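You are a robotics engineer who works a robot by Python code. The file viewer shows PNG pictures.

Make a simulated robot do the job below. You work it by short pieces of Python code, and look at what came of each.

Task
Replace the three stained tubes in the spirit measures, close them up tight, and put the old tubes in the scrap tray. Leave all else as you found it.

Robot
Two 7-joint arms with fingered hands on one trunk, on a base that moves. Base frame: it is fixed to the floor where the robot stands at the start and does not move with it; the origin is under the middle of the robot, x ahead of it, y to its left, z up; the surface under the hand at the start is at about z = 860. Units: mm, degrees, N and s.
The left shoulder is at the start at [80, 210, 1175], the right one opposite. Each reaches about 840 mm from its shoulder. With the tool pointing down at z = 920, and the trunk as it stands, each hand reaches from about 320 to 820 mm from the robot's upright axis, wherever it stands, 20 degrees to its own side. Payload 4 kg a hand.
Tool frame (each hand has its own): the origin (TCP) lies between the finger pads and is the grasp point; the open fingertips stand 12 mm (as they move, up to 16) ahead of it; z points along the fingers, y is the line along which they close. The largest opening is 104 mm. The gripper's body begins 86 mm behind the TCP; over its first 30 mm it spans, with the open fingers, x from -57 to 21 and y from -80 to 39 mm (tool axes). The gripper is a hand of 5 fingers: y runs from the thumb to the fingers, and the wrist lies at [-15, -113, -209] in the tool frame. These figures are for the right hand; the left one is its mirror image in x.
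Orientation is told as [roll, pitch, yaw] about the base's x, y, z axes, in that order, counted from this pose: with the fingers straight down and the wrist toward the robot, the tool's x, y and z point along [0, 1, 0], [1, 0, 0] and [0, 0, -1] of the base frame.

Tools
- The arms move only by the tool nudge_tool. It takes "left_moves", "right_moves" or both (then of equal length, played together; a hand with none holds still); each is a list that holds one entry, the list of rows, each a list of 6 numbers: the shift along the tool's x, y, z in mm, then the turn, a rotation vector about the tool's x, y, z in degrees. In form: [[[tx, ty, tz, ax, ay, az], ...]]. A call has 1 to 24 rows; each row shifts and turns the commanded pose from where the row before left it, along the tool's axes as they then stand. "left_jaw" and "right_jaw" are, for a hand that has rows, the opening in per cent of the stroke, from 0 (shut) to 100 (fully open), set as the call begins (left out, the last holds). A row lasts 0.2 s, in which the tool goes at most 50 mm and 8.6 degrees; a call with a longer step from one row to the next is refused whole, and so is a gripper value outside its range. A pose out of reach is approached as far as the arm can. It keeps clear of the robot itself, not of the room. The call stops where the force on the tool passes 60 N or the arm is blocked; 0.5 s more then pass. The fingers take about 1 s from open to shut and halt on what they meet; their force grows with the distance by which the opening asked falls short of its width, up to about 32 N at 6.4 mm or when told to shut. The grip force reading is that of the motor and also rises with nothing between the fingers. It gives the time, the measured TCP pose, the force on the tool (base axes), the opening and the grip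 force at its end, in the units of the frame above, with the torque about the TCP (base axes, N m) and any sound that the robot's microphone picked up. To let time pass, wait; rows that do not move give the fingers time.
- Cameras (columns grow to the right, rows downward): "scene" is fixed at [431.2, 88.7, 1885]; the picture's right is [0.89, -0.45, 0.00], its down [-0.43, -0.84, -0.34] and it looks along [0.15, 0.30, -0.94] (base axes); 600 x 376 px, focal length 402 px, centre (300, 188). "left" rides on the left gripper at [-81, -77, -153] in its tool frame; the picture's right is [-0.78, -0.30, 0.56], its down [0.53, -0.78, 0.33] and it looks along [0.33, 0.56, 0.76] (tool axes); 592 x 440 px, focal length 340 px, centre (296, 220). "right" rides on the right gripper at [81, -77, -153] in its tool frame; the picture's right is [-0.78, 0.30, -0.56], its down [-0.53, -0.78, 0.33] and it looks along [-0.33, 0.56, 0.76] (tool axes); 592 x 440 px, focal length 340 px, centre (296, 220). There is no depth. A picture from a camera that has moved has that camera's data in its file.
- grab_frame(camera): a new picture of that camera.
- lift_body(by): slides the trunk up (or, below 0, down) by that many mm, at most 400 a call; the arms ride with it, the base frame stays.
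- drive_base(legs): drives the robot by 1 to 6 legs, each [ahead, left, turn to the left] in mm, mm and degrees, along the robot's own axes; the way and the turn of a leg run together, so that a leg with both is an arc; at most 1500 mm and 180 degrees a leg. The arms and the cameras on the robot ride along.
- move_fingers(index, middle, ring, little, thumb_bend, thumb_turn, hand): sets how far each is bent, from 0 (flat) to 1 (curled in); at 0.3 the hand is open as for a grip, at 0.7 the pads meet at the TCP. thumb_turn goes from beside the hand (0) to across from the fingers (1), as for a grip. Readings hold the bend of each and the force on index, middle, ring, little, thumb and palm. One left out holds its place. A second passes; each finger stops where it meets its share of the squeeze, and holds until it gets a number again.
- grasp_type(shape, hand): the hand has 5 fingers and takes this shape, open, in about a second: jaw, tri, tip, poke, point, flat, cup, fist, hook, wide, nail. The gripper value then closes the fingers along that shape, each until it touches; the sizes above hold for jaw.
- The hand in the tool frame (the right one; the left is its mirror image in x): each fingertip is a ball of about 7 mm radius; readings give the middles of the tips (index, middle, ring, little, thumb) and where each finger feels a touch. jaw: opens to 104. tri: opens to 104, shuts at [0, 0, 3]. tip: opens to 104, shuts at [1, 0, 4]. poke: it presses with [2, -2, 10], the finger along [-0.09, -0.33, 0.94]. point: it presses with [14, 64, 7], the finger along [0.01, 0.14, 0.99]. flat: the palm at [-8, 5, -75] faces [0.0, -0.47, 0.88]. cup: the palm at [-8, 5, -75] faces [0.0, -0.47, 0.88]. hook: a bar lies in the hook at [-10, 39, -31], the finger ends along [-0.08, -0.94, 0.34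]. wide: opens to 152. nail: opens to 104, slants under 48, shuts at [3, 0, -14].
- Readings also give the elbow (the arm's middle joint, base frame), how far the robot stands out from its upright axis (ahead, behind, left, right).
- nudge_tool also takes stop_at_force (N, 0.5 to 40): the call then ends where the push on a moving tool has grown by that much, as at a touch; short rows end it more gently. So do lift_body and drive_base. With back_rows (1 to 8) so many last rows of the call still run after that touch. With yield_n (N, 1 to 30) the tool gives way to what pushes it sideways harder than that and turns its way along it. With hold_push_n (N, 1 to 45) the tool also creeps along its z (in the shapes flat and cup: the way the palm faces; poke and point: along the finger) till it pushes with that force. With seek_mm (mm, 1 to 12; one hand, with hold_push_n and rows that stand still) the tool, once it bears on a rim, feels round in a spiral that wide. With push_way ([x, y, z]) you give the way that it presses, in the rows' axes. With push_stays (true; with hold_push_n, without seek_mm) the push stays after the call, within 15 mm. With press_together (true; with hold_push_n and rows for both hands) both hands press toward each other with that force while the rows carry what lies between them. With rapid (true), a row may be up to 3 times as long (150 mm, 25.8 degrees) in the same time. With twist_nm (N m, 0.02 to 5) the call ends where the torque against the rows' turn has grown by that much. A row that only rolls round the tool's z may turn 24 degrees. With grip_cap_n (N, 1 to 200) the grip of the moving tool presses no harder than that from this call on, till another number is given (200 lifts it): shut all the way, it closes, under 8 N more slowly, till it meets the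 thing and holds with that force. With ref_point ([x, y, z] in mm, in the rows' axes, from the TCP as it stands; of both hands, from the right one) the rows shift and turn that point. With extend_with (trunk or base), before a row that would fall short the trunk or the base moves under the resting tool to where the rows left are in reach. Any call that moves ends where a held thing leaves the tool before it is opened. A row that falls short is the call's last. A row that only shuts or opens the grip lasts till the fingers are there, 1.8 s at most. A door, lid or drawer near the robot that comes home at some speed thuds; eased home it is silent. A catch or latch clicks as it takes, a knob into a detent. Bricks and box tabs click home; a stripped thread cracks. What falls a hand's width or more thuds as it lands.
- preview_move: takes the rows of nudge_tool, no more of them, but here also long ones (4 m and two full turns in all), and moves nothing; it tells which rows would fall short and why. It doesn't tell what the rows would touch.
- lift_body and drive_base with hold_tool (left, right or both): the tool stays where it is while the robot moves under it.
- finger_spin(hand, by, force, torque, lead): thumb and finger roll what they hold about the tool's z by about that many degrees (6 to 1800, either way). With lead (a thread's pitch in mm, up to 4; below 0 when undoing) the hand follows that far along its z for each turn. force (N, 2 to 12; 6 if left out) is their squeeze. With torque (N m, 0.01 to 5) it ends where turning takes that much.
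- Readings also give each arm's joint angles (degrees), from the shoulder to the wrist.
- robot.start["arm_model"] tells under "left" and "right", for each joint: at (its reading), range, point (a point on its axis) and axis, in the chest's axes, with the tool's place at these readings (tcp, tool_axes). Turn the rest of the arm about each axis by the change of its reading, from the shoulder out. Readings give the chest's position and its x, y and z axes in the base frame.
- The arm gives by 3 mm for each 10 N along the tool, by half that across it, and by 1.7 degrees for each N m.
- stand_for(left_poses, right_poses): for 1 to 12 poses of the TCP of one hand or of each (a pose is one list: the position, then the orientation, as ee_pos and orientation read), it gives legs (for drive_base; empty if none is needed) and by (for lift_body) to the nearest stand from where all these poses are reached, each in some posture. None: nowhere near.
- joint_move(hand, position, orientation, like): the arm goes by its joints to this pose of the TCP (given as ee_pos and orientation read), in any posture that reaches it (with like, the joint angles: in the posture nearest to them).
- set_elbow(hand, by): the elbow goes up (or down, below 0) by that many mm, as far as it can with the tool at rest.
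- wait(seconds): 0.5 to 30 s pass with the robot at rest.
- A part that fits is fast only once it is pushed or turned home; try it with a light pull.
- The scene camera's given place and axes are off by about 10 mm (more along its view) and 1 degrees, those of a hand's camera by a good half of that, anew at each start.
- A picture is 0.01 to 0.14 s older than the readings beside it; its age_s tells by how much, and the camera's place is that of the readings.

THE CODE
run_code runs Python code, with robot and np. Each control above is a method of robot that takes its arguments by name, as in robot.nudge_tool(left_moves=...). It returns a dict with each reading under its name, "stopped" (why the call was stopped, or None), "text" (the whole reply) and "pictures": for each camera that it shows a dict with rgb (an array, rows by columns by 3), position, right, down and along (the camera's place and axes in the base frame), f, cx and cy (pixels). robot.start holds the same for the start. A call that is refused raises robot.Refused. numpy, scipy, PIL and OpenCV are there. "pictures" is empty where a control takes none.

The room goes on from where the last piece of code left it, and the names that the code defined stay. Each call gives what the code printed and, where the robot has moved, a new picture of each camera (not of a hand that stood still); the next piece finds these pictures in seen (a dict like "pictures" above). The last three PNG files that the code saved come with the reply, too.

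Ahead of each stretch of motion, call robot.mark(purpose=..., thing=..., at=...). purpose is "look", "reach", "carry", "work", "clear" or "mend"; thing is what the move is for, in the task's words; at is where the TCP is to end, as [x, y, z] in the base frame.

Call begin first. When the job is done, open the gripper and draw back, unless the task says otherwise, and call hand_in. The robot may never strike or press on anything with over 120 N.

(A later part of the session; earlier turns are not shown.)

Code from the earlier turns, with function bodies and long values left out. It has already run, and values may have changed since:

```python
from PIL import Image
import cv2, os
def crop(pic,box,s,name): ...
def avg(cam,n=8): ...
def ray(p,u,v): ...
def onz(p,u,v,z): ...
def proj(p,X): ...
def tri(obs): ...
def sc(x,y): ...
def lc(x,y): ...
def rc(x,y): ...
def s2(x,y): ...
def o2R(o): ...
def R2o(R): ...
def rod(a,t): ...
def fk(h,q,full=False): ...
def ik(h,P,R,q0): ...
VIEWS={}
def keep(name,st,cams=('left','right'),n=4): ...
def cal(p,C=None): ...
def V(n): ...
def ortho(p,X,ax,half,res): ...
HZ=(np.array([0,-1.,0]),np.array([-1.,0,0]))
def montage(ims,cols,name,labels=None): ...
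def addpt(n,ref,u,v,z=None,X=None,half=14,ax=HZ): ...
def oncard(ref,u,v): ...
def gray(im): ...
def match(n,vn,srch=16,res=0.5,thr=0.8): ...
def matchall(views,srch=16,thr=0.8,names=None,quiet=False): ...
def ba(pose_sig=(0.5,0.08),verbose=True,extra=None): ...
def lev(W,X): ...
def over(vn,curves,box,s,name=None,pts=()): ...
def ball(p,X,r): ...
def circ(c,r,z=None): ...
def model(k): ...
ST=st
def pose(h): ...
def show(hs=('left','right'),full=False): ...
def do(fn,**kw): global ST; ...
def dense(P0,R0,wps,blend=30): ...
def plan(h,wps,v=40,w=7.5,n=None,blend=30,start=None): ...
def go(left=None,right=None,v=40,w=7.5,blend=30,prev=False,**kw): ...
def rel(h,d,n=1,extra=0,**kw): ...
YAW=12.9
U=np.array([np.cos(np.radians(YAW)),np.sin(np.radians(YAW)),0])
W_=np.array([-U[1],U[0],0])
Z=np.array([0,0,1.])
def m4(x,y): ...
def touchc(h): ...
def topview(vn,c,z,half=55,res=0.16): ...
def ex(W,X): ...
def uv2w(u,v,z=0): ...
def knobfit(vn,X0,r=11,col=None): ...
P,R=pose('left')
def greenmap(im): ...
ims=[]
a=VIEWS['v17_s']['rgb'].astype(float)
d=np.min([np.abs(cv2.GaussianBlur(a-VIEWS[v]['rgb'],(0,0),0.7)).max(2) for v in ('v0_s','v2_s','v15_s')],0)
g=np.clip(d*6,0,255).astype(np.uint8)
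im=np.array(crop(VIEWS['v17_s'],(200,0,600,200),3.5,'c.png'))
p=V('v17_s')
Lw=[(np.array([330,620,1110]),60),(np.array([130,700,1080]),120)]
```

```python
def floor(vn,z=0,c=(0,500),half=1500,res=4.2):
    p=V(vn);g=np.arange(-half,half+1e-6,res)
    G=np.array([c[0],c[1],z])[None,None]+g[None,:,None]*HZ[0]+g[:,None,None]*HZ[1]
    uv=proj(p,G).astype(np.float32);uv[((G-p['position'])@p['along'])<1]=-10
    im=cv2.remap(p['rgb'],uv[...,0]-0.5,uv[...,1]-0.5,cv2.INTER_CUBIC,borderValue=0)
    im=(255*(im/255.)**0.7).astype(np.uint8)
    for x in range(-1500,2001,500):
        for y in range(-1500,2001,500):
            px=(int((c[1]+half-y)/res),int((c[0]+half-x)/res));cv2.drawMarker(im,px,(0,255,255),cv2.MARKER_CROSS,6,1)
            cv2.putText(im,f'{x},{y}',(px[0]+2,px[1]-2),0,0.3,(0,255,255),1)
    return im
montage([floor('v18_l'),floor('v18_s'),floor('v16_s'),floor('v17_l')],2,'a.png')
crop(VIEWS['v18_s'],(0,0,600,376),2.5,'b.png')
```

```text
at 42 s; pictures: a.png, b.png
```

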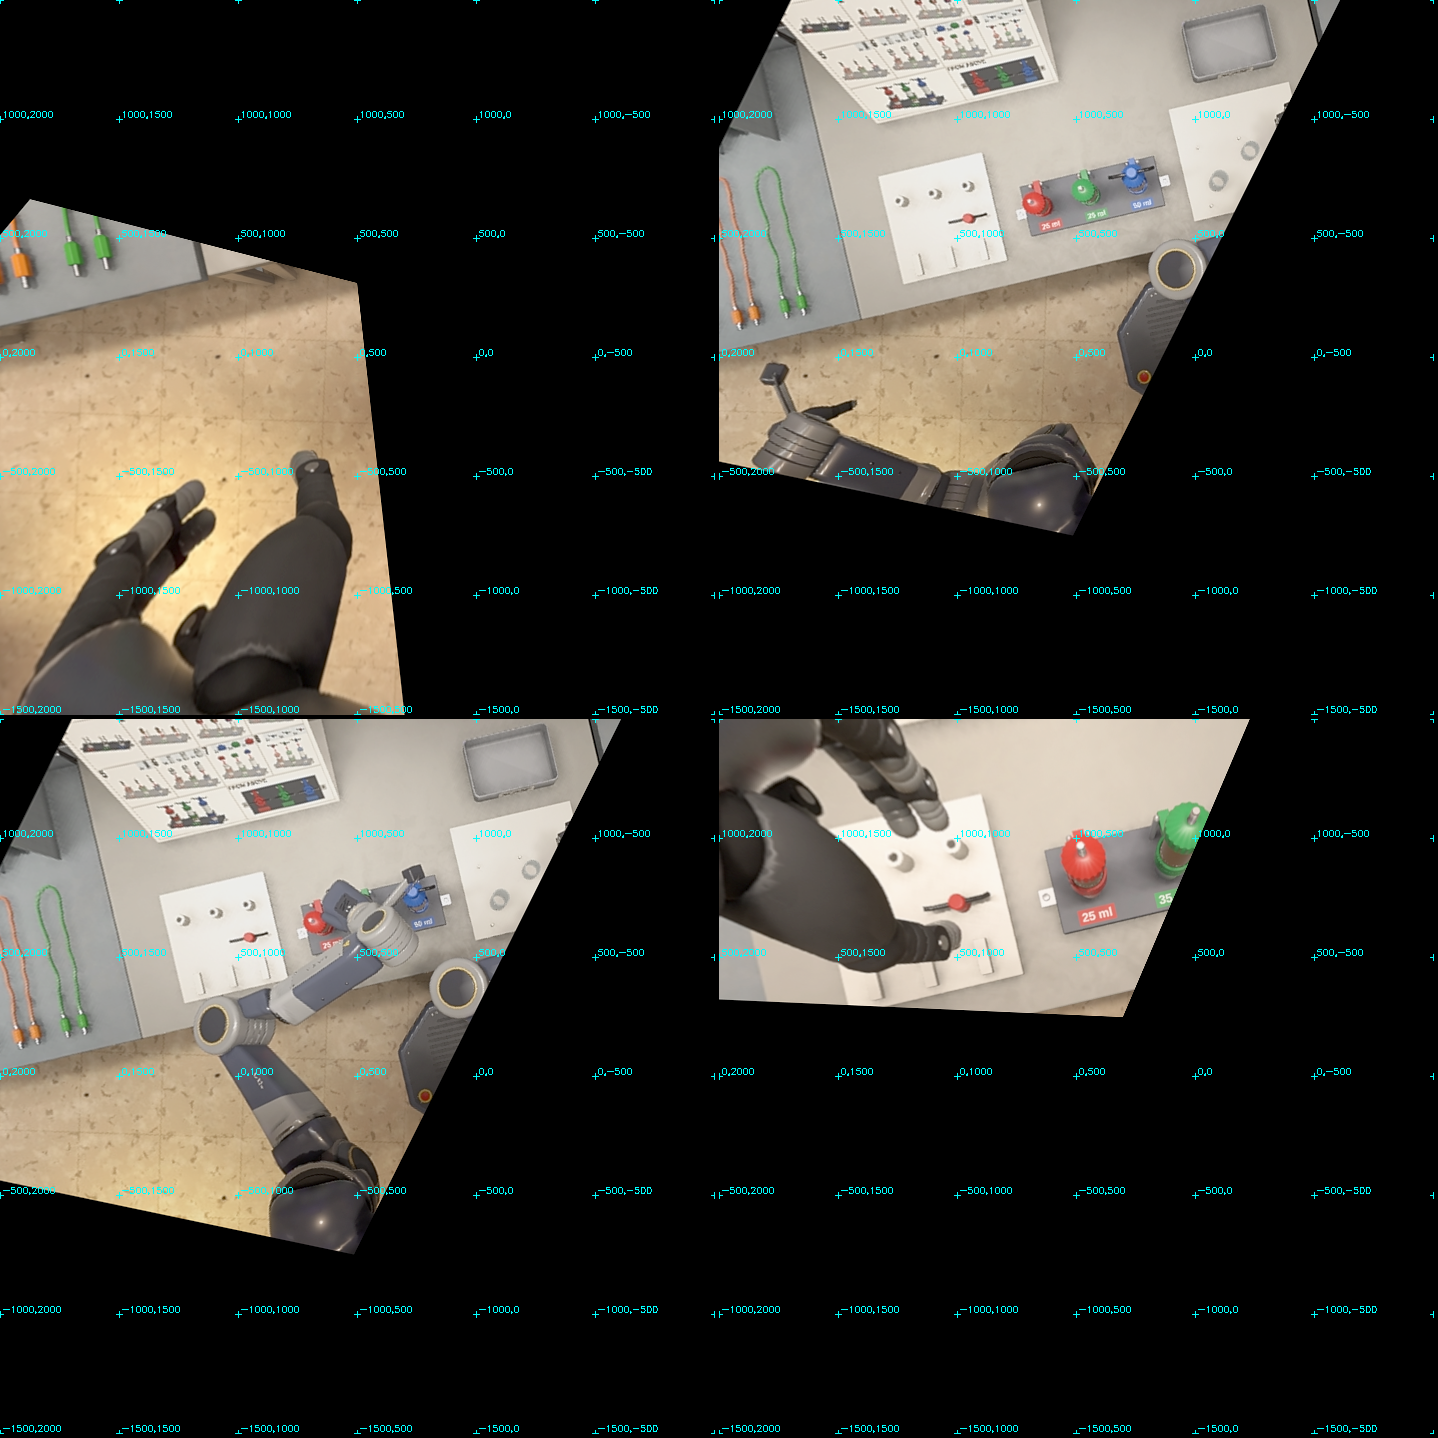

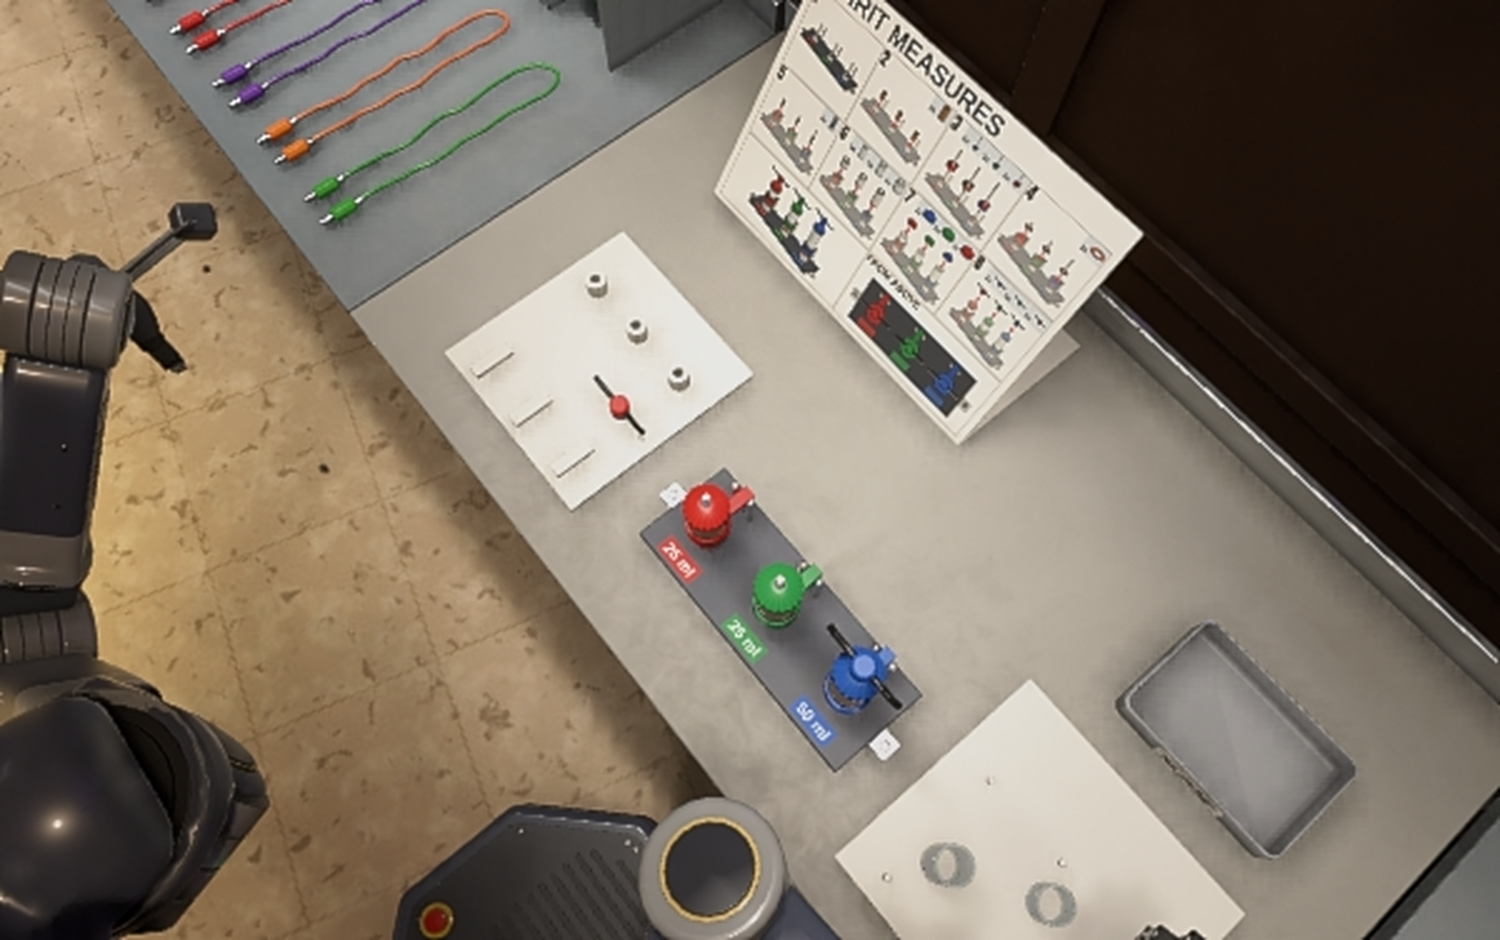

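```python
robot.mark(purpose='look',thing='fallen push bar of the 35 ml measure',at=[230,520,860])
Lw=[(np.array([240,600,980]),20),(np.array([230,520,860]),-52)]
go(left=Lw,prev=True,v=45,w=8.3)
print(robot.preview_move(left_moves=[plan('left',Lw,v=45,w=8.3)])['text'][:100])
```

```text
22 left hand would fall short: row 18, 19, 20, 21 (row 18: joint 1, 6 at its end (1 is at the shoulder); short by 5.0 mm and 3.0 degrees; another posture of the arm reaches the last pose; with extend_with the robot looks for a place from which the rows are in reach)
left fingertips at the last pose, as now bent (base frame): [[241.0, 490.0, 857.0], [255.0, 499.0, 857.0], [245.0, 539.0, 916.0], [253.0, 547.0, 923.0], [210.0, 543.0, 858.0]]
left hand would fall short: row 18, 19, 20, 21 (row 18: joint 1, 6 at its end (1 is at the shoulder)
at 42 s; pictures: scene
```

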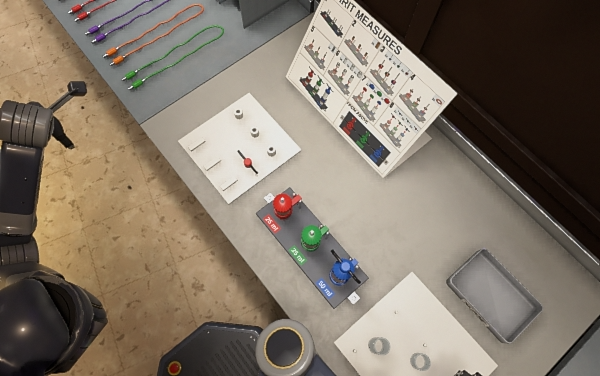

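```python
Lw=[(np.array([290,580,1000]),20),(np.array([270,440,920]),-45)]
t=robot.preview_move(left_moves=[plan('left',Lw,v=45,w=8.3)])['text'];print(t[:200])
if t.startswith('every'):
    go(left=Lw,v=45,w=8.3);show(('left',),True)
    keep('v19',ST,('scene','left'))
    im=np.array(crop(VIEWS['v19_l'],(0,0,592,440),2.4,'c.png'));Image.fromarray((255*(im/255.)**0.7).astype(np.uint8)).save('c.png')
```

```text
left hand would fall short: row 17, 18, 19, 20 (row 17: joint 1, 6 at its end (1 is at the shoulder); short by 3.0 mm and 1.0 degrees; another posture of the arm reaches the last pose; with extend_wit
at 42 s; pictures: scene
```

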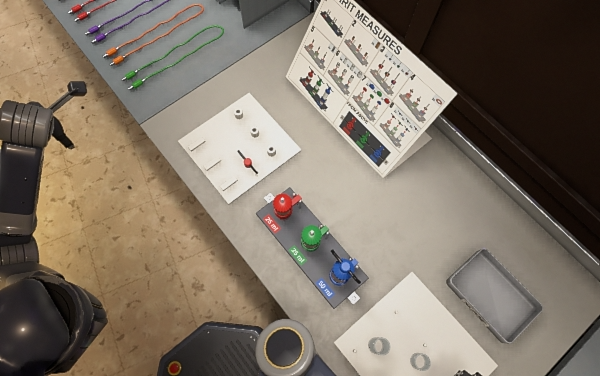

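```python
def camat(h,P,R):
    p=V('v18_l' if h=='left' else 'v14_r');A=p['R'].T
    q=dict(p);q['position']=P+R@(A@(p['position']-p['P']))
    for k in ('right','down','along'): q[k]=R@(A@p[k])
    return q
for P1,o in [((270,440,920),(0,0,-25)),((270,440,920),(-25,0,-15)),((270,440,920),(-25,-15,-20)),((280,420,880),(-30,-10,-10)),((290,380,900),(-15,-10,-30))]:
    Lw=[(np.array([290,580,1000]),30),(np.array(P1),np.array(o))]
    t=robot.preview_move(left_moves=[plan('left',Lw,v=45,w=8.3)])['text']
    q=camat('left',np.array(P1),o2R(o))
    print(P1,o,t[:90],q['position'].round(),[onz(q,*uv,0).round()[:2].tolist() for uv in [(300,60),(590,0),(590,440),(350,440),(450,220)]])
```

```text
(270, 440, 920) (0, 0, -25) left hand would fall short: row 16, 17, 18 (row 16: joint 1, 6 at its end (1 is at the sho [ 171.  395. 1077.] [[1694.0, -163.0], [632.0, -600.0], [38.0, 470.0], [415.0, 911.0], [570.0, 195.0]]
(270, 440, 920) (-25, 0, -15) left hand would fall short: row 16, 17, 18 (row 16: joint 1, 6 at its end (1 is at the sho [ 199.  450. 1097.] [[1765.0, -332.0], [1051.0, -1615.0], [-93.0, 14.0], [216.0, 503.0], [550.0, -190.0]]
(270, 440, 920) (-25, -15, -20) left hand would fall short: row 16, 17, 18, 19 (row 16: joint 1, 6 at its end (1 is at the [ 159.  471. 1073.] [[3126.0, -1258.0], [1511.0, -2880.0], [104.0, -23.0], [452.0, 425.0], [789.0, -405.0]]
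(280, 420, 880) (-30, -10, -10) left hand would fall short: row 16, 17, 18 (row 16: joint 1, 6 at its end (1 is at the sho [ 182.  444. 1042.] [[2643.0, -618.0], [1929.0, -2728.0], [96.0, -129.0], [359.0, 374.0], [802.0, -361.0]]
(290, 380, 900) (-15, -10, -30) left hand would fall short: row 16, 17, 18 (row 16: joint 1, 6 at its end (1 is at the sho [ 184.  396. 1058.] [[2177.0, -983.0], [734.0, -1602.0], [77.0, 147.0], [471.0, 515.0], [623.0, -234.0]]
at 42 s; pictures: scene
```

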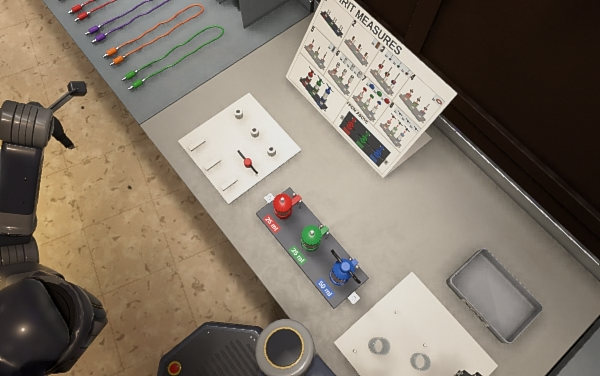

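```python
def tochest(P,R):
    C=np.array(ST['chest position']);A=np.array(ST['chest axes']).T
    return A.T@(np.array(P,float)-C),A.T@R
def fromchest(p):
    return np.array(ST['chest position'])+np.array(ST['chest axes']).T@p
def ikw(h,P,o,q0):
    q,e=ik(h,*tochest(P,o2R(o)),np.array(q0,float));return q.round(1),round(e,1),fromchest(fk(h,q,True)[2][3]).round()
for P1,o in [((270,440,920),(-25,0,-15)),((280,420,880),(-30,-10,-10))]:
    for q0 in ([72,50,-60,110,50,-70,0],[60,60,-70,120,40,-60,20]):
        print(ikw('left',P1,o,q0))
```

```text
(array([ 106. ,   24.9,  -55.4,   97.2,   68.5, -114. ,  -46. ]), np.float64(27.2), array([ 62., 354., 979.]))
(array([ 106. ,   24.9,  -55.4,   97.2,   68.5, -114. ,  -46. ]), np.float64(27.2), array([ 62., 354., 979.]))
(array([ 106. ,   11. ,  -44. ,   91. ,   62.5, -114. ,  -59. ]), np.float64(26.1), array([100., 291., 959.]))
(array([ 106. ,   11. ,  -44. ,   91. ,   62.5, -114. ,  -59. ]), np.float64(26.1), array([100., 291., 959.]))
at 42 s; pictures: none, as the robot has not moved
```

```python
p=V('v18_l')
for uv in [(166,160),(160,122),(93,12),(140,435),(432,241),(570,330),(550,298),(422,68)]: print(uv,onz(p,*uv,0).round())
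for z in (1000,1100,1150): print(z,[onz(p,*uv,z).round() for uv in [(90,10),(2,275)]])
montage([floor('v1_l',c=(400,0),half=1000,res=3),floor('v1_r',c=(400,0),half=1000,res=3)],2,'a.png')
Lw=[(np.array([330,600,1060]),50),(np.array([420,420,1030]),-10)]
print(robot.preview_move(left_moves=[plan('left',Lw,v=45,w=8.3)])['text'][:150])
```

```text
(166, 160) [-1826.  2094.     0.]
(160, 122) [-2032.  2551.     0.]
(93, 12) [-5033.  6312.     0.]
(140, 435) [-1554.   319.     0.]
(432, 241) [   7. 1088.    0.]
(570, 330) [333. 764.   0.]
(550, 298) [308. 854.   0.]
(422, 68) [  75. 1904.    0.]
1000 [array([-810., 1800., 1000.]), array([-700.,  831., 1000.])]
1100 [array([-366., 1326., 1100.]), array([-302.,  758., 1100.])]
1150 [array([-144., 1089., 1150.]), array([-102.,  722., 1150.])]
every row is in reach
left fingertips at the last pose, as now bent (base frame): [[447.0, 405.0, 1027.0], [451.0, 421.0, 1027.0], [416.0, 445.0, 1086
at 42 s; pictures: scene, a.png
```

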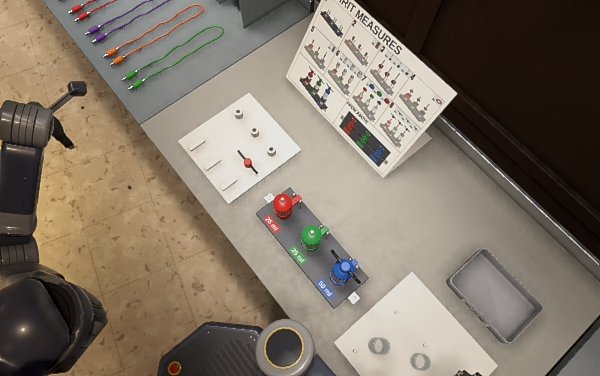

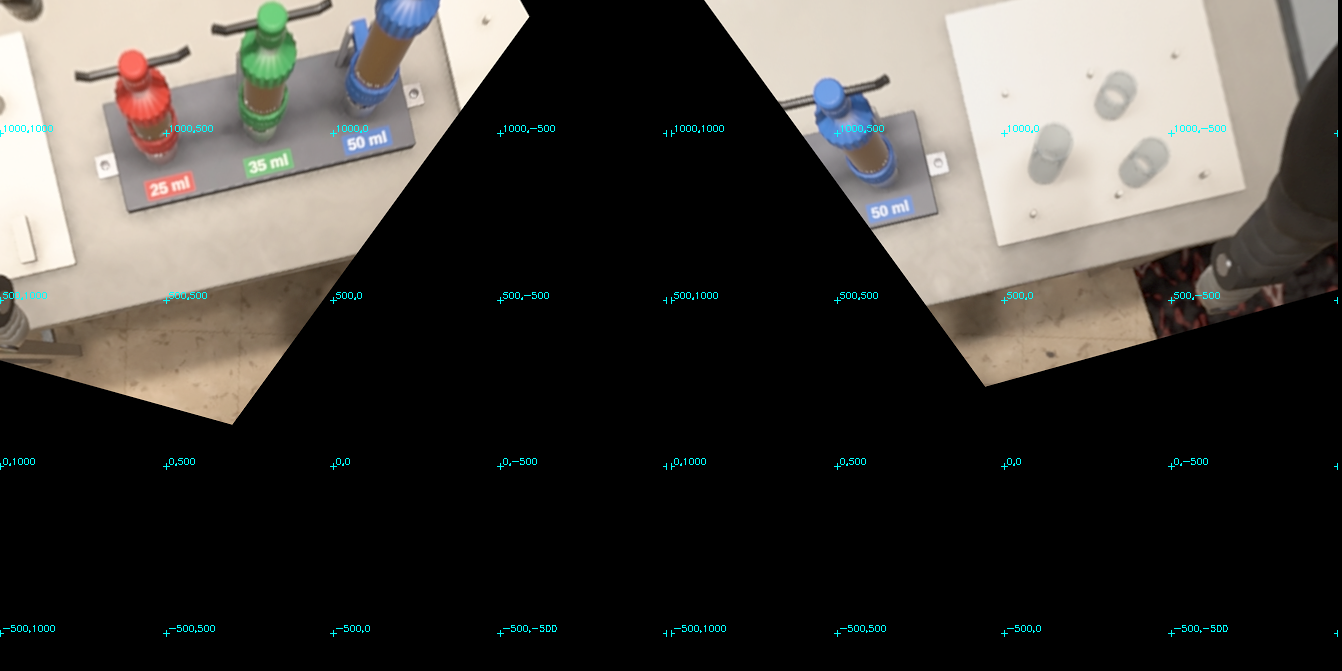

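```python
robot.mark(purpose='look',thing='fallen push bar of the 35 ml measure',at=[127,355,1030])
go(left=Lw,v=45,w=8.3);show(('left',),True)
keep('v19',ST,('left',))
do('drive_base',legs=[[-300,0,0]]);show();print(ST['robot x, y, heading'])
keep('v20',ST,('scene','left','right'))
for k,n in (('l','b.png'),('r','c.png')):
    im=np.array(crop(VIEWS['v20_'+k],(0,0,592,440),2.2,n));Image.fromarray((255*(im/255.)**0.7).astype(np.uint8)).save(n)
```

```text
t 45.9 stopped: None
  left [418.7, 421.0, 1032.2] [-0.2, 0.0, -10.0] F [-0.8, 0.9, 0.1] M [0.02, 0.01, 0.01] gap 45.9 grip 0.0 [0.1, 0.0, 0.0, 0.0, 0.1, 0.1]
   tips [[-8.0, 29.4, 4.0], [7.4, 30.2, 3.4], [25.3, -7.5, -54.9], [35.4, -9.3, -62.2], [0.0, -31.1, 3.4]] q [86.0, 46.2, -62.9, 120.7, 63.3, -92.9, -8.7] elb [82.0, 465.7, 1040.1]
   > left joints allow a turn about the tool's z of: [190.0, -60.0]
t 48.4 stopped: None
  left [128.6, 354.5, 1032.3] [-0.2, -0.2, -10.1] F [-0.4, 1.1, 0.0] M [0.0, -0.01, 0.0] gap 45.9 grip 0.0 [0.0, 0.1, 0.0, 0.0, 0.0, 0.0]
  right [341.7, -193.0, 1052.3] [-0.1, -0.2, 22.8] F [0.2, 0.3, -0.2] M [-0.02, -0.04, -0.01] gap 65.8 grip 0.1 [0.0, 0.0, 0.0, 0.0, 0.1, 0.0]
[-191.7, -24.3, 12.3]
at 48 s; pictures: scene, right, left, b.png, c.png
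```

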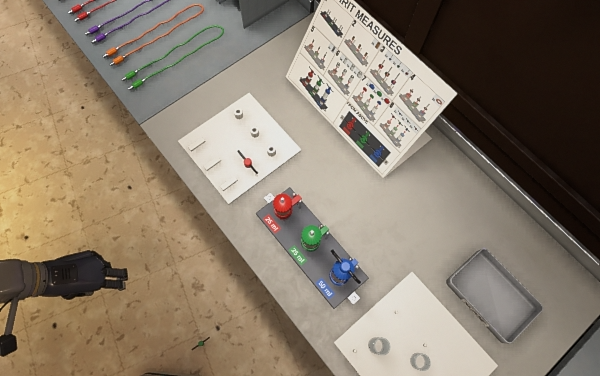

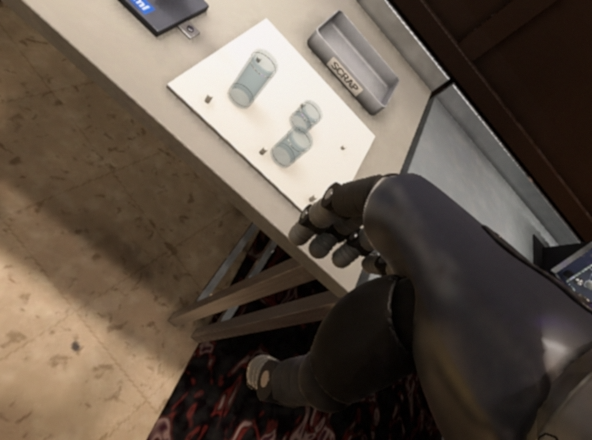

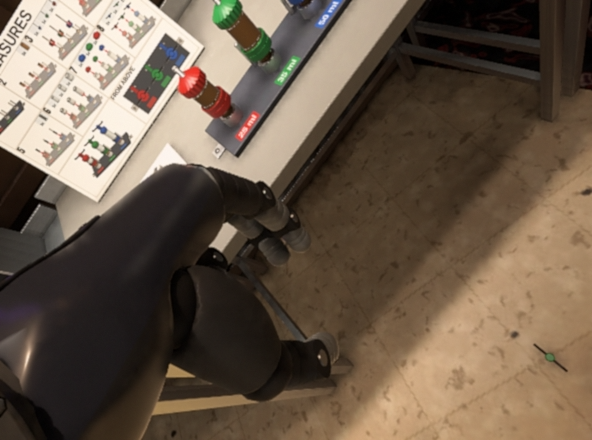

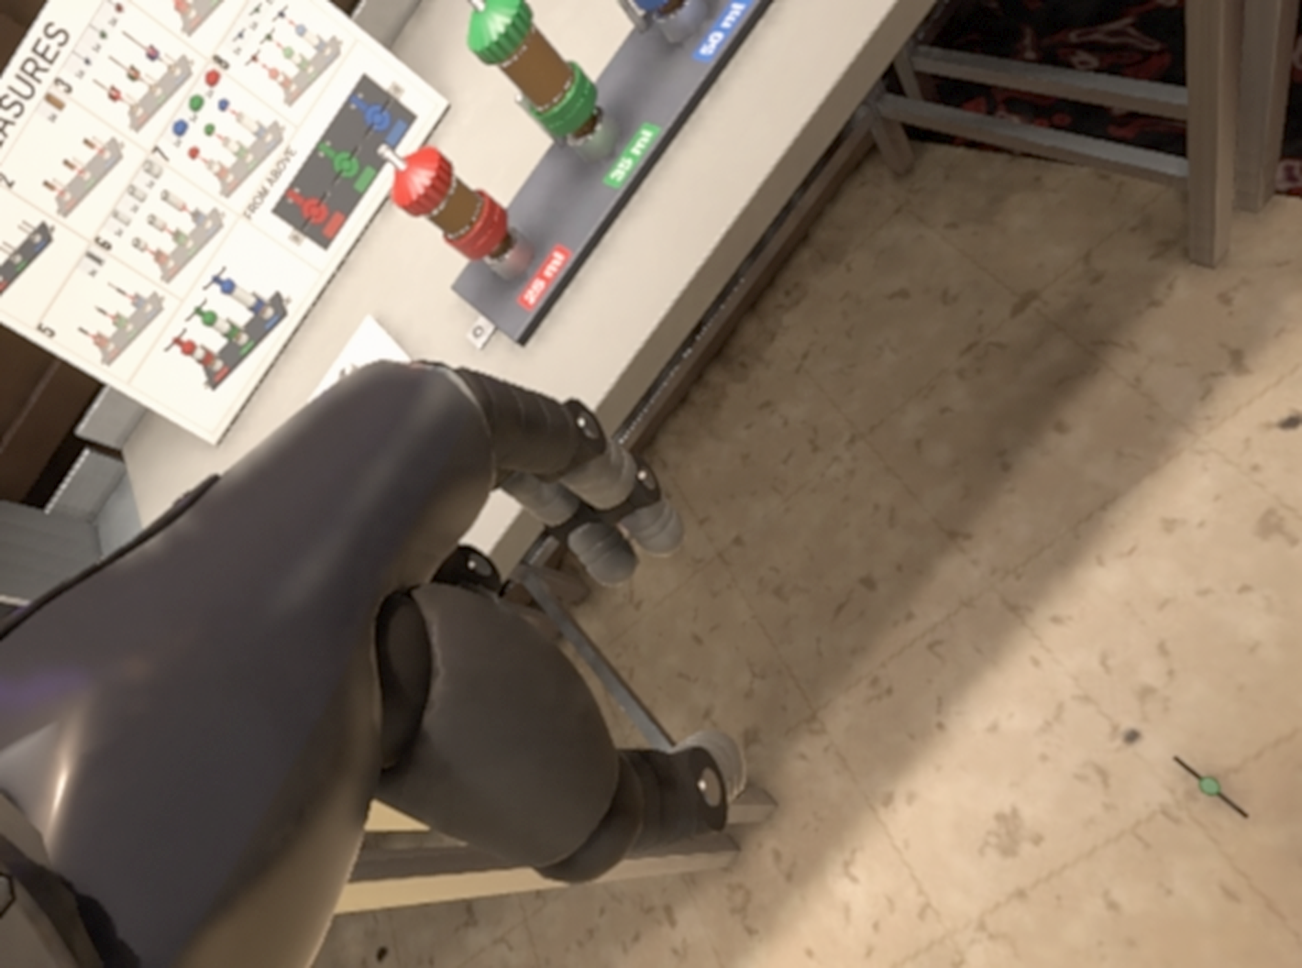

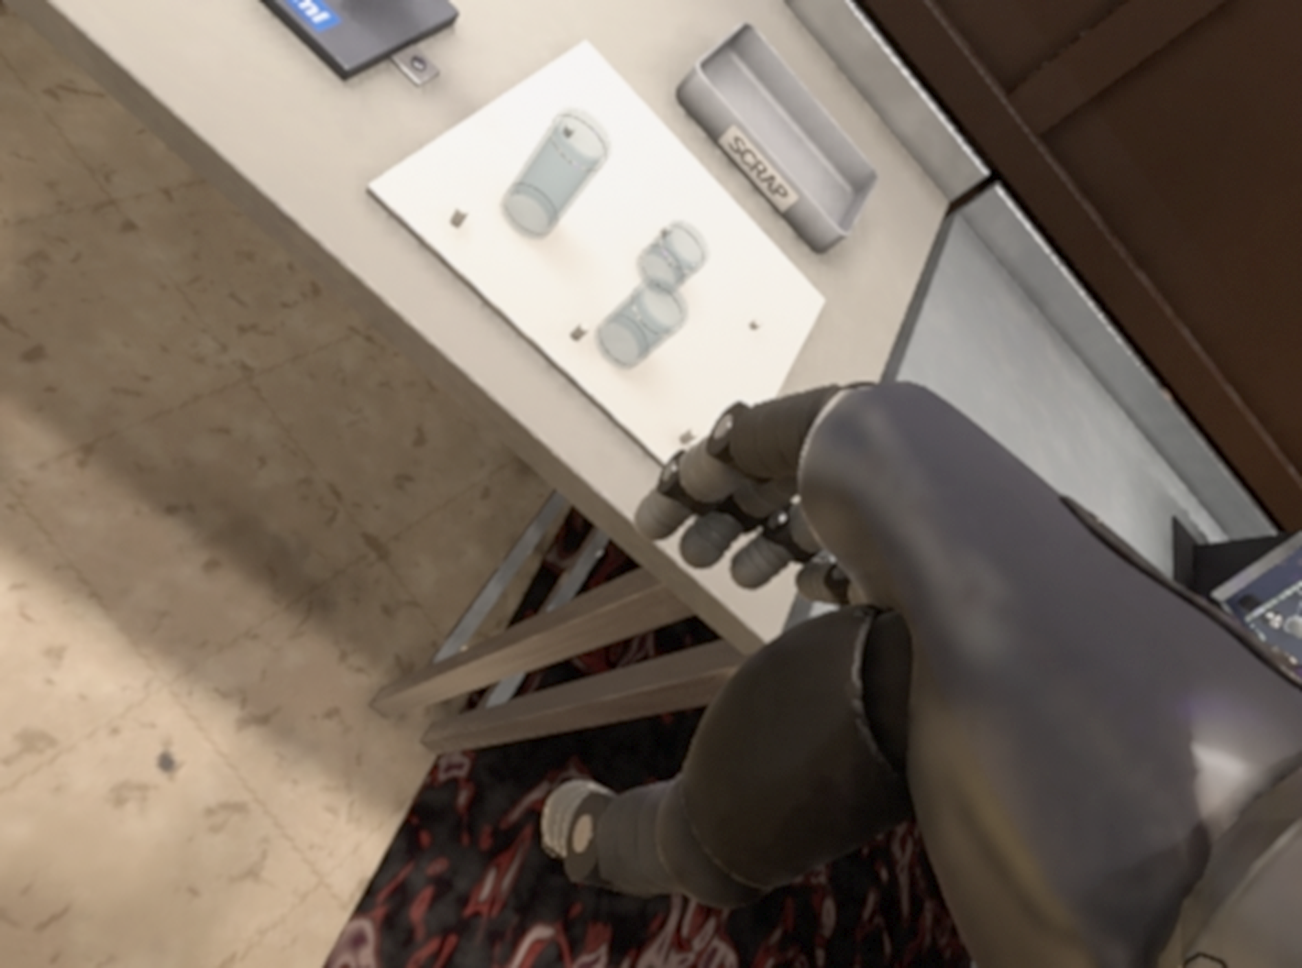

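```python
montage([np.array(crop(VIEWS['v20_l'],(520,327,580,387),11,'a.png')),np.array(crop(VIEWS['v20_s'],(180,324,220,364),16.5,'a.png'))],2,'a.png')
print(onz(V('v20_l'),1210/2.2,787/2.2,18).round(),onz(V('v20_l'),1174/2.2,758/2.2,18).round(),onz(V('v20_l'),1247/2.2,817/2.2,18).round())
print(tri([(V('v20_l'),1210/2.2,787/2.2),(V('v20_s'),201,343.5)]))
show(full=True);print(ST['stands out'],ST['trunk travel left (down, up)'])
```

```text
[ 57. 257.  18.] [100. 264.  18.] [ 15. 250.  18.]
(array([ 57.4, 256.7,  11.8]), [0.3, 0.3])
t 48.4 stopped: None
  left [128.6, 354.5, 1032.3] [-0.2, -0.2, -10.1] F [-0.4, 1.1, 0.0] M [0.0, -0.01, 0.0] gap 45.9 grip 0.0 [0.0, 0.1, 0.0, 0.0, 0.0, 0.0]
   tips [[-8.0, 29.4, 4.0], [7.4, 30.2, 3.4], [25.3, -7.5, -54.9], [35.4, -9.3, -62.2], [0.0, -31.1, 3.4]] q [86.1, 46.1, -62.9, 120.8, 63.3, -92.9, -8.6] elb [-207.5, 399.4, 1040.4]
  right [341.7, -193.0, 1052.3] [-0.1, -0.2, 22.8] F [0.2, 0.3, -0.2] M [-0.02, -0.04, -0.01] gap 65.8 grip 0.1 [0.0, 0.0, 0.0, 0.0, 0.1, 0.0]
   tips [[6.2, 39.4, 3.7], [-10.7, 40.5, 3.8], [-26.5, 42.0, 0.2], [-41.4, 41.7, -11.6], [-0.2, -40.7, 3.0]] q [-34.2, 75.6, 78.4, 110.0, -42.6, -98.2, -75.4] elb [116.6, 7.8, 1178.7]
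[558.0, 270.0, 492.0, 361.0] [-631.0, 209.0]
at 48 s; pictures: a.png
```

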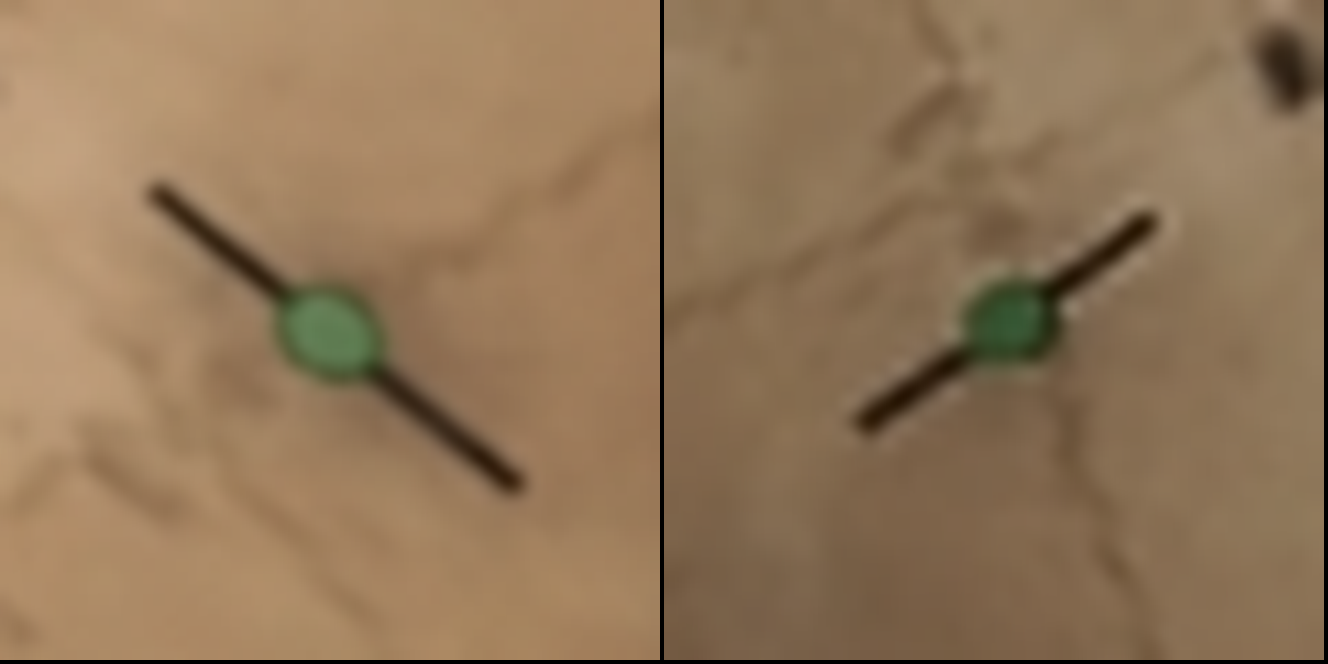

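```python
FB=np.array([57.4,256.7,0])
print(robot.stand_for(left_poses=[[57.4,256.7,14,0,0,-80.6],[57.4,256.7,150,0,0,-80.6]])['text'])
for a,l in [(303,221),(400,280),(430,221),(480,221)]:
  for cz in (625,700):
    q,e=ik('left',np.array([a-2,l,14-cz]),o2R([0,0,-93]),np.array([70,40,-60,80,60,-60,-50.]))
    print(a,l,cz,q.round(),round(e,1),(fk('left',q,True)[2][3]+[0,0,cz]).round())
p=V('v18_s')
for uv in [(206,322),(258,326),(165,355),(157,376)]: print([ [round((onz(p,*uv,z)-[99,39.8,0])@a) for a in (U,W_)] for z in (200,300)])
```

```text
legs: [[0.0, 75.0, 0.0], [0.0, 0.0, -15.0]]
by: -600.0
303 221 625 [  97.   17.  -96.   64.   56.  -77. -116.] 0.0 [ 47. 293. 339.]
303 221 700 [  68.   18.  -75.   40.   64.  -64. -128.] 0.0 [ 92. 297. 414.]
400 280 625 [  52.   33.  -64.   36.   73.  -73. -122.] 0.0 [162. 343. 371.]
400 280 700 [  30.   38.  -46.    3.   79.  -64. -142.] 13.7 [220. 307. 455.]
430 221 625 [  40.   34.  -62.   34.   76.  -69. -116.] 0.0 [187. 325. 371.]
430 221 700 [  20.   38.  -44.    3.   82.  -60. -137.] 15.9 [236. 281. 455.]
480 221 625 [  20.   45.  -46.    7.   80.  -68. -127.] 0.0 [262. 291. 403.]
480 221 700 [  18.   41.  -47.    3.   85.  -58. -134.] 41.9 [250. 278. 465.]
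[[101, 249], [116, 232]]
[[251, 107], [256, 99]]
[[-88, 249], [-63, 233]]
[[-151, 206], [-122, 192]]
at 48 s; pictures: scene
```

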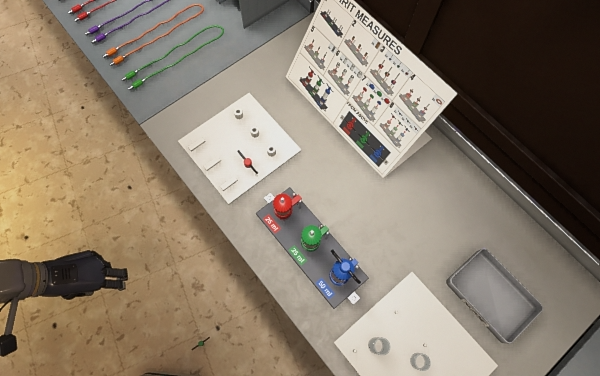

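```python
robot.mark(purpose='mend',thing='fallen push bar of the 35 ml measure',at=[57,257,14])
do('drive_base',legs=[[-60,-70,0]]);print(ST['robot x, y, heading'],ST['stopped'])
do('lift_body',by=-400);print(ST['stopped'])
do('lift_body',by=-205);show(full=True)
Lw=[(np.array([70,275,300]),-35),(FB+Z*130,-80.6),(FB+Z*65,-80.6)]
print(robot.preview_move(left_moves=[plan('left',Lw,v=42,w=8)])['text'])
```

```text
[-234.7, -108.5, 12.6] None
None
t 58.7 stopped: None
  left [84.0, 274.3, 427.5] [-0.3, -0.1, -10.0] F [-0.2, -0.4, -0.3] M [-0.01, 0.0, 0.05] gap 45.9 grip 0.0 [0.1, 0.0, 0.1, 0.1, 0.0, 0.1]
   tips [[-8.0, 29.4, 4.0], [7.4, 30.2, 3.4], [25.3, -7.5, -54.9], [35.4, -9.3, -62.2], [0.0, -31.1, 3.4]] q [85.9, 46.2, -62.9, 120.6, 63.3, -92.8, -8.6] elb [-253.2, 317.6, 439.2]
  right [300.1, -274.6, 447.8] [-0.1, -0.1, 22.9] F [0.0, -0.4, -0.2] M [0.03, -0.01, 0.0] gap 65.8 grip 0.0 [0.1, 0.0, 0.0, 0.0, 0.1, 0.0]
   tips [[6.2, 39.4, 3.7], [-10.7, 40.5, 3.8], [-26.5, 42.0, 0.2], [-41.4, 41.7, -11.6], [-0.2, -40.7, 3.0]] q [-34.1, 75.5, 78.3, 109.8, -42.5, -98.2, -75.1] elb [73.4, -73.1, 572.3]
every row is in reach
left fingertips at the last pose, as now bent (base frame): [[55.0, 225.0, 60.0], [71.0, 226.0, 60.0], [81.0, 267.0, 119.0], [92.0, 269.0, 126.0], [53.0, 286.0, 61.0]]
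at 59 s; pictures: scene, right, left
```

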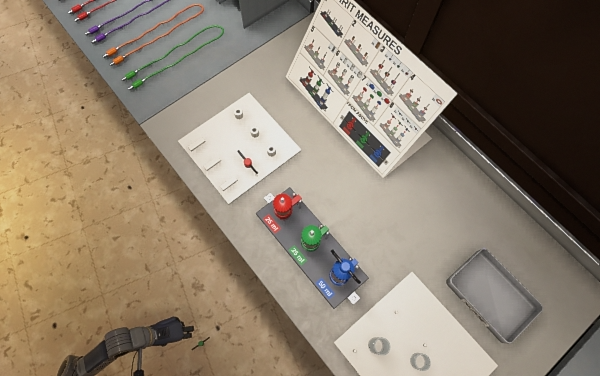

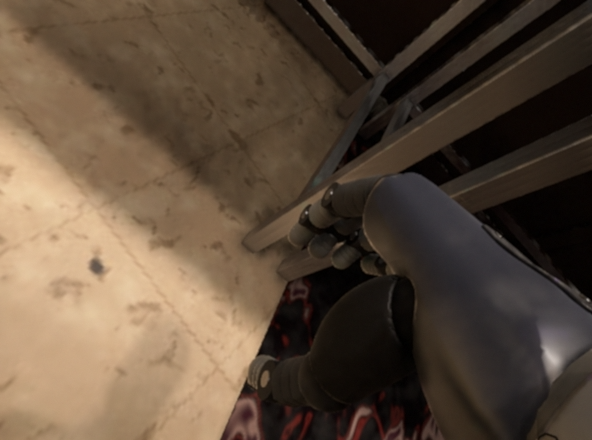

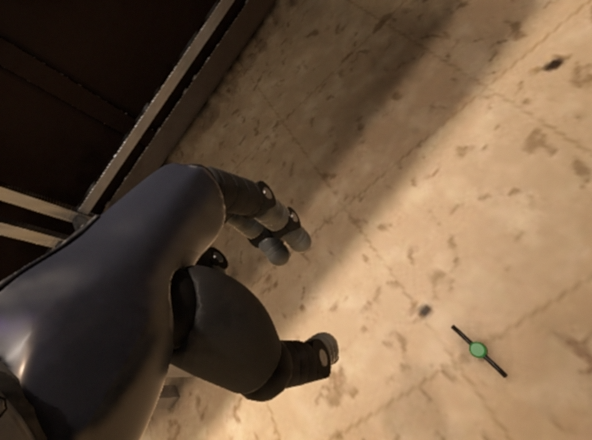

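```python
keep('v21',ST,('left',))
go(left=Lw,v=42,w=8);show(('left',),True)
keep('v22',ST,('left',))
print(onz(V('v21_l'),478,350,20))
over('v22_l',[circ(FB,11,19),circ(FB,10,0)],(240,220,420,400),6,'a.png');
```

```text
t 62.2 stopped: None
  left [56.6, 255.5, 64.8] [-0.1, 0.1, -80.6] F [0.1, 0.0, 0.1] M [0.01, 0.0, 0.04] gap 45.9 grip 0.0 [0.0, 0.0, 0.1, 0.0, 0.0, 0.1]
   tips [[-8.0, 29.4, 4.0], [7.4, 30.2, 3.4], [25.3, -7.5, -54.9], [35.4, -9.3, -62.2], [0.0, -31.1, 3.4]] q [71.0, 33.5, -83.0, 51.8, 75.4, -75.3, -116.5] elb [-203.2, 279.4, 397.7]
   > left joints allow a turn about the tool's z of: [100.0, -70.0]
[ 55.00333254 255.30024215  20.        ]
at 62 s; pictures: scene, left, a.png
```

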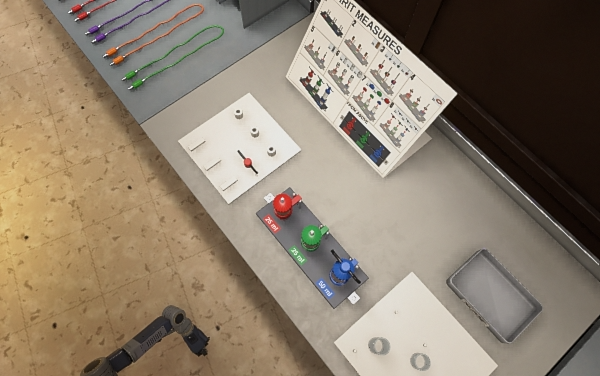

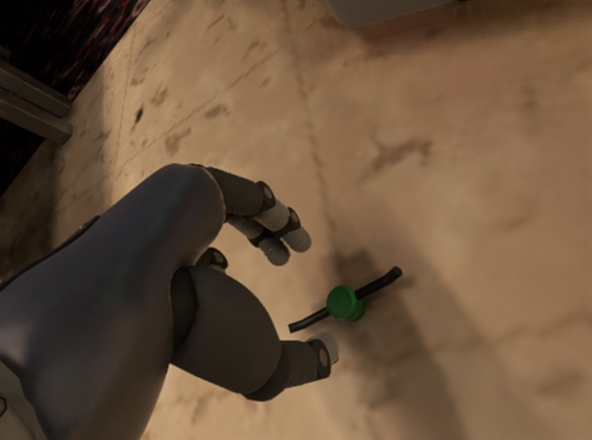

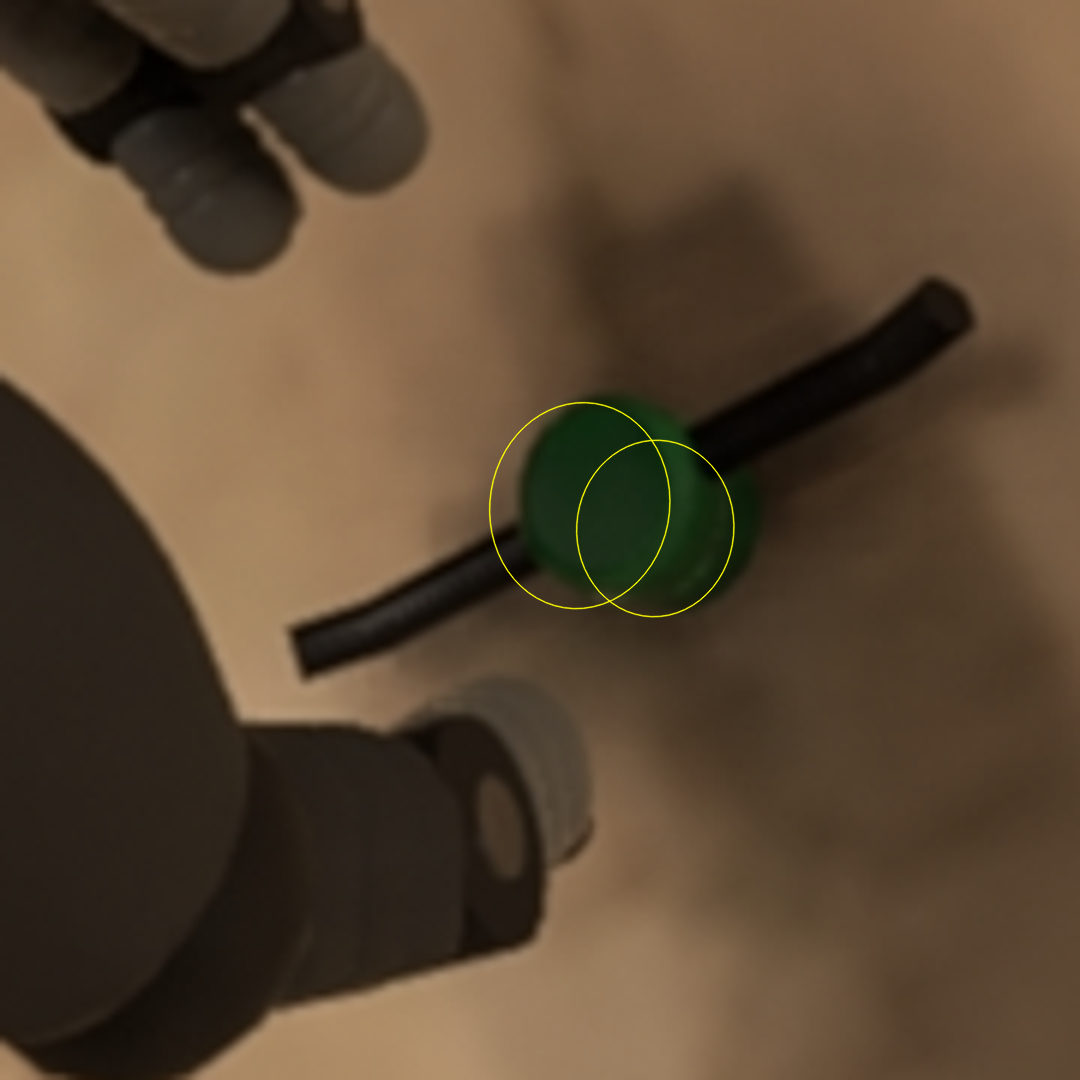

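```python
X=tri([(V('v21_l'),478.3,350.3),(V('v22_l'),240+609/6,220+493/6)]);print(X,onz(V('v22_l'),240+609/6,220+493/6,19.5))
a=onz(V('v22_l'),240+948/6,220+303/6,22);b=onz(V('v22_l'),240+298/6,220+652/6,22);print(a,b,(a+b)/2,np.degrees(np.arctan2(*(b-a)[[1,0]])))
c=onz(V('v22_l'),240+609/6,220+493/6,19.5)
go(left=[(np.array([c[0],c[1],14.5]),-80.6)],v=18,left_jaw=40);show(('left',))
keep('v23',ST,('left',))
p=V('v23_l');X=onz(p,*proj(p,c),19.5)
over('v23_l',[circ(c,11,19),circ(c,10,0),circ(p['P'],11,19)],(220,200,400,380),5,'a.png');
```

```text
(array([ 55. , 255.7,  15.5]), [0.0, 0.0]) [ 53.22160369 256.83408832  19.5       ]
[ 11.36793613 250.4836637   22.        ] [ 94.29922597 263.28485494  22.        ] [ 52.83358105 256.88425932  22.        ] 8.774864756280449
t 63.6 stopped: None
  left [53.9, 256.8, 14.2] [0.0, 0.1, -80.7] F [0.3, 0.0, 0.2] M [-0.01, 0.0, 0.0] gap 42.0 grip 0.1 [0.1, 0.0, 0.0, 0.1, 0.1, 0.0]
   > left joints allow a turn about the tool's z of: [70.0, -110.0]
at 64 s; pictures: scene, left, a.png
```

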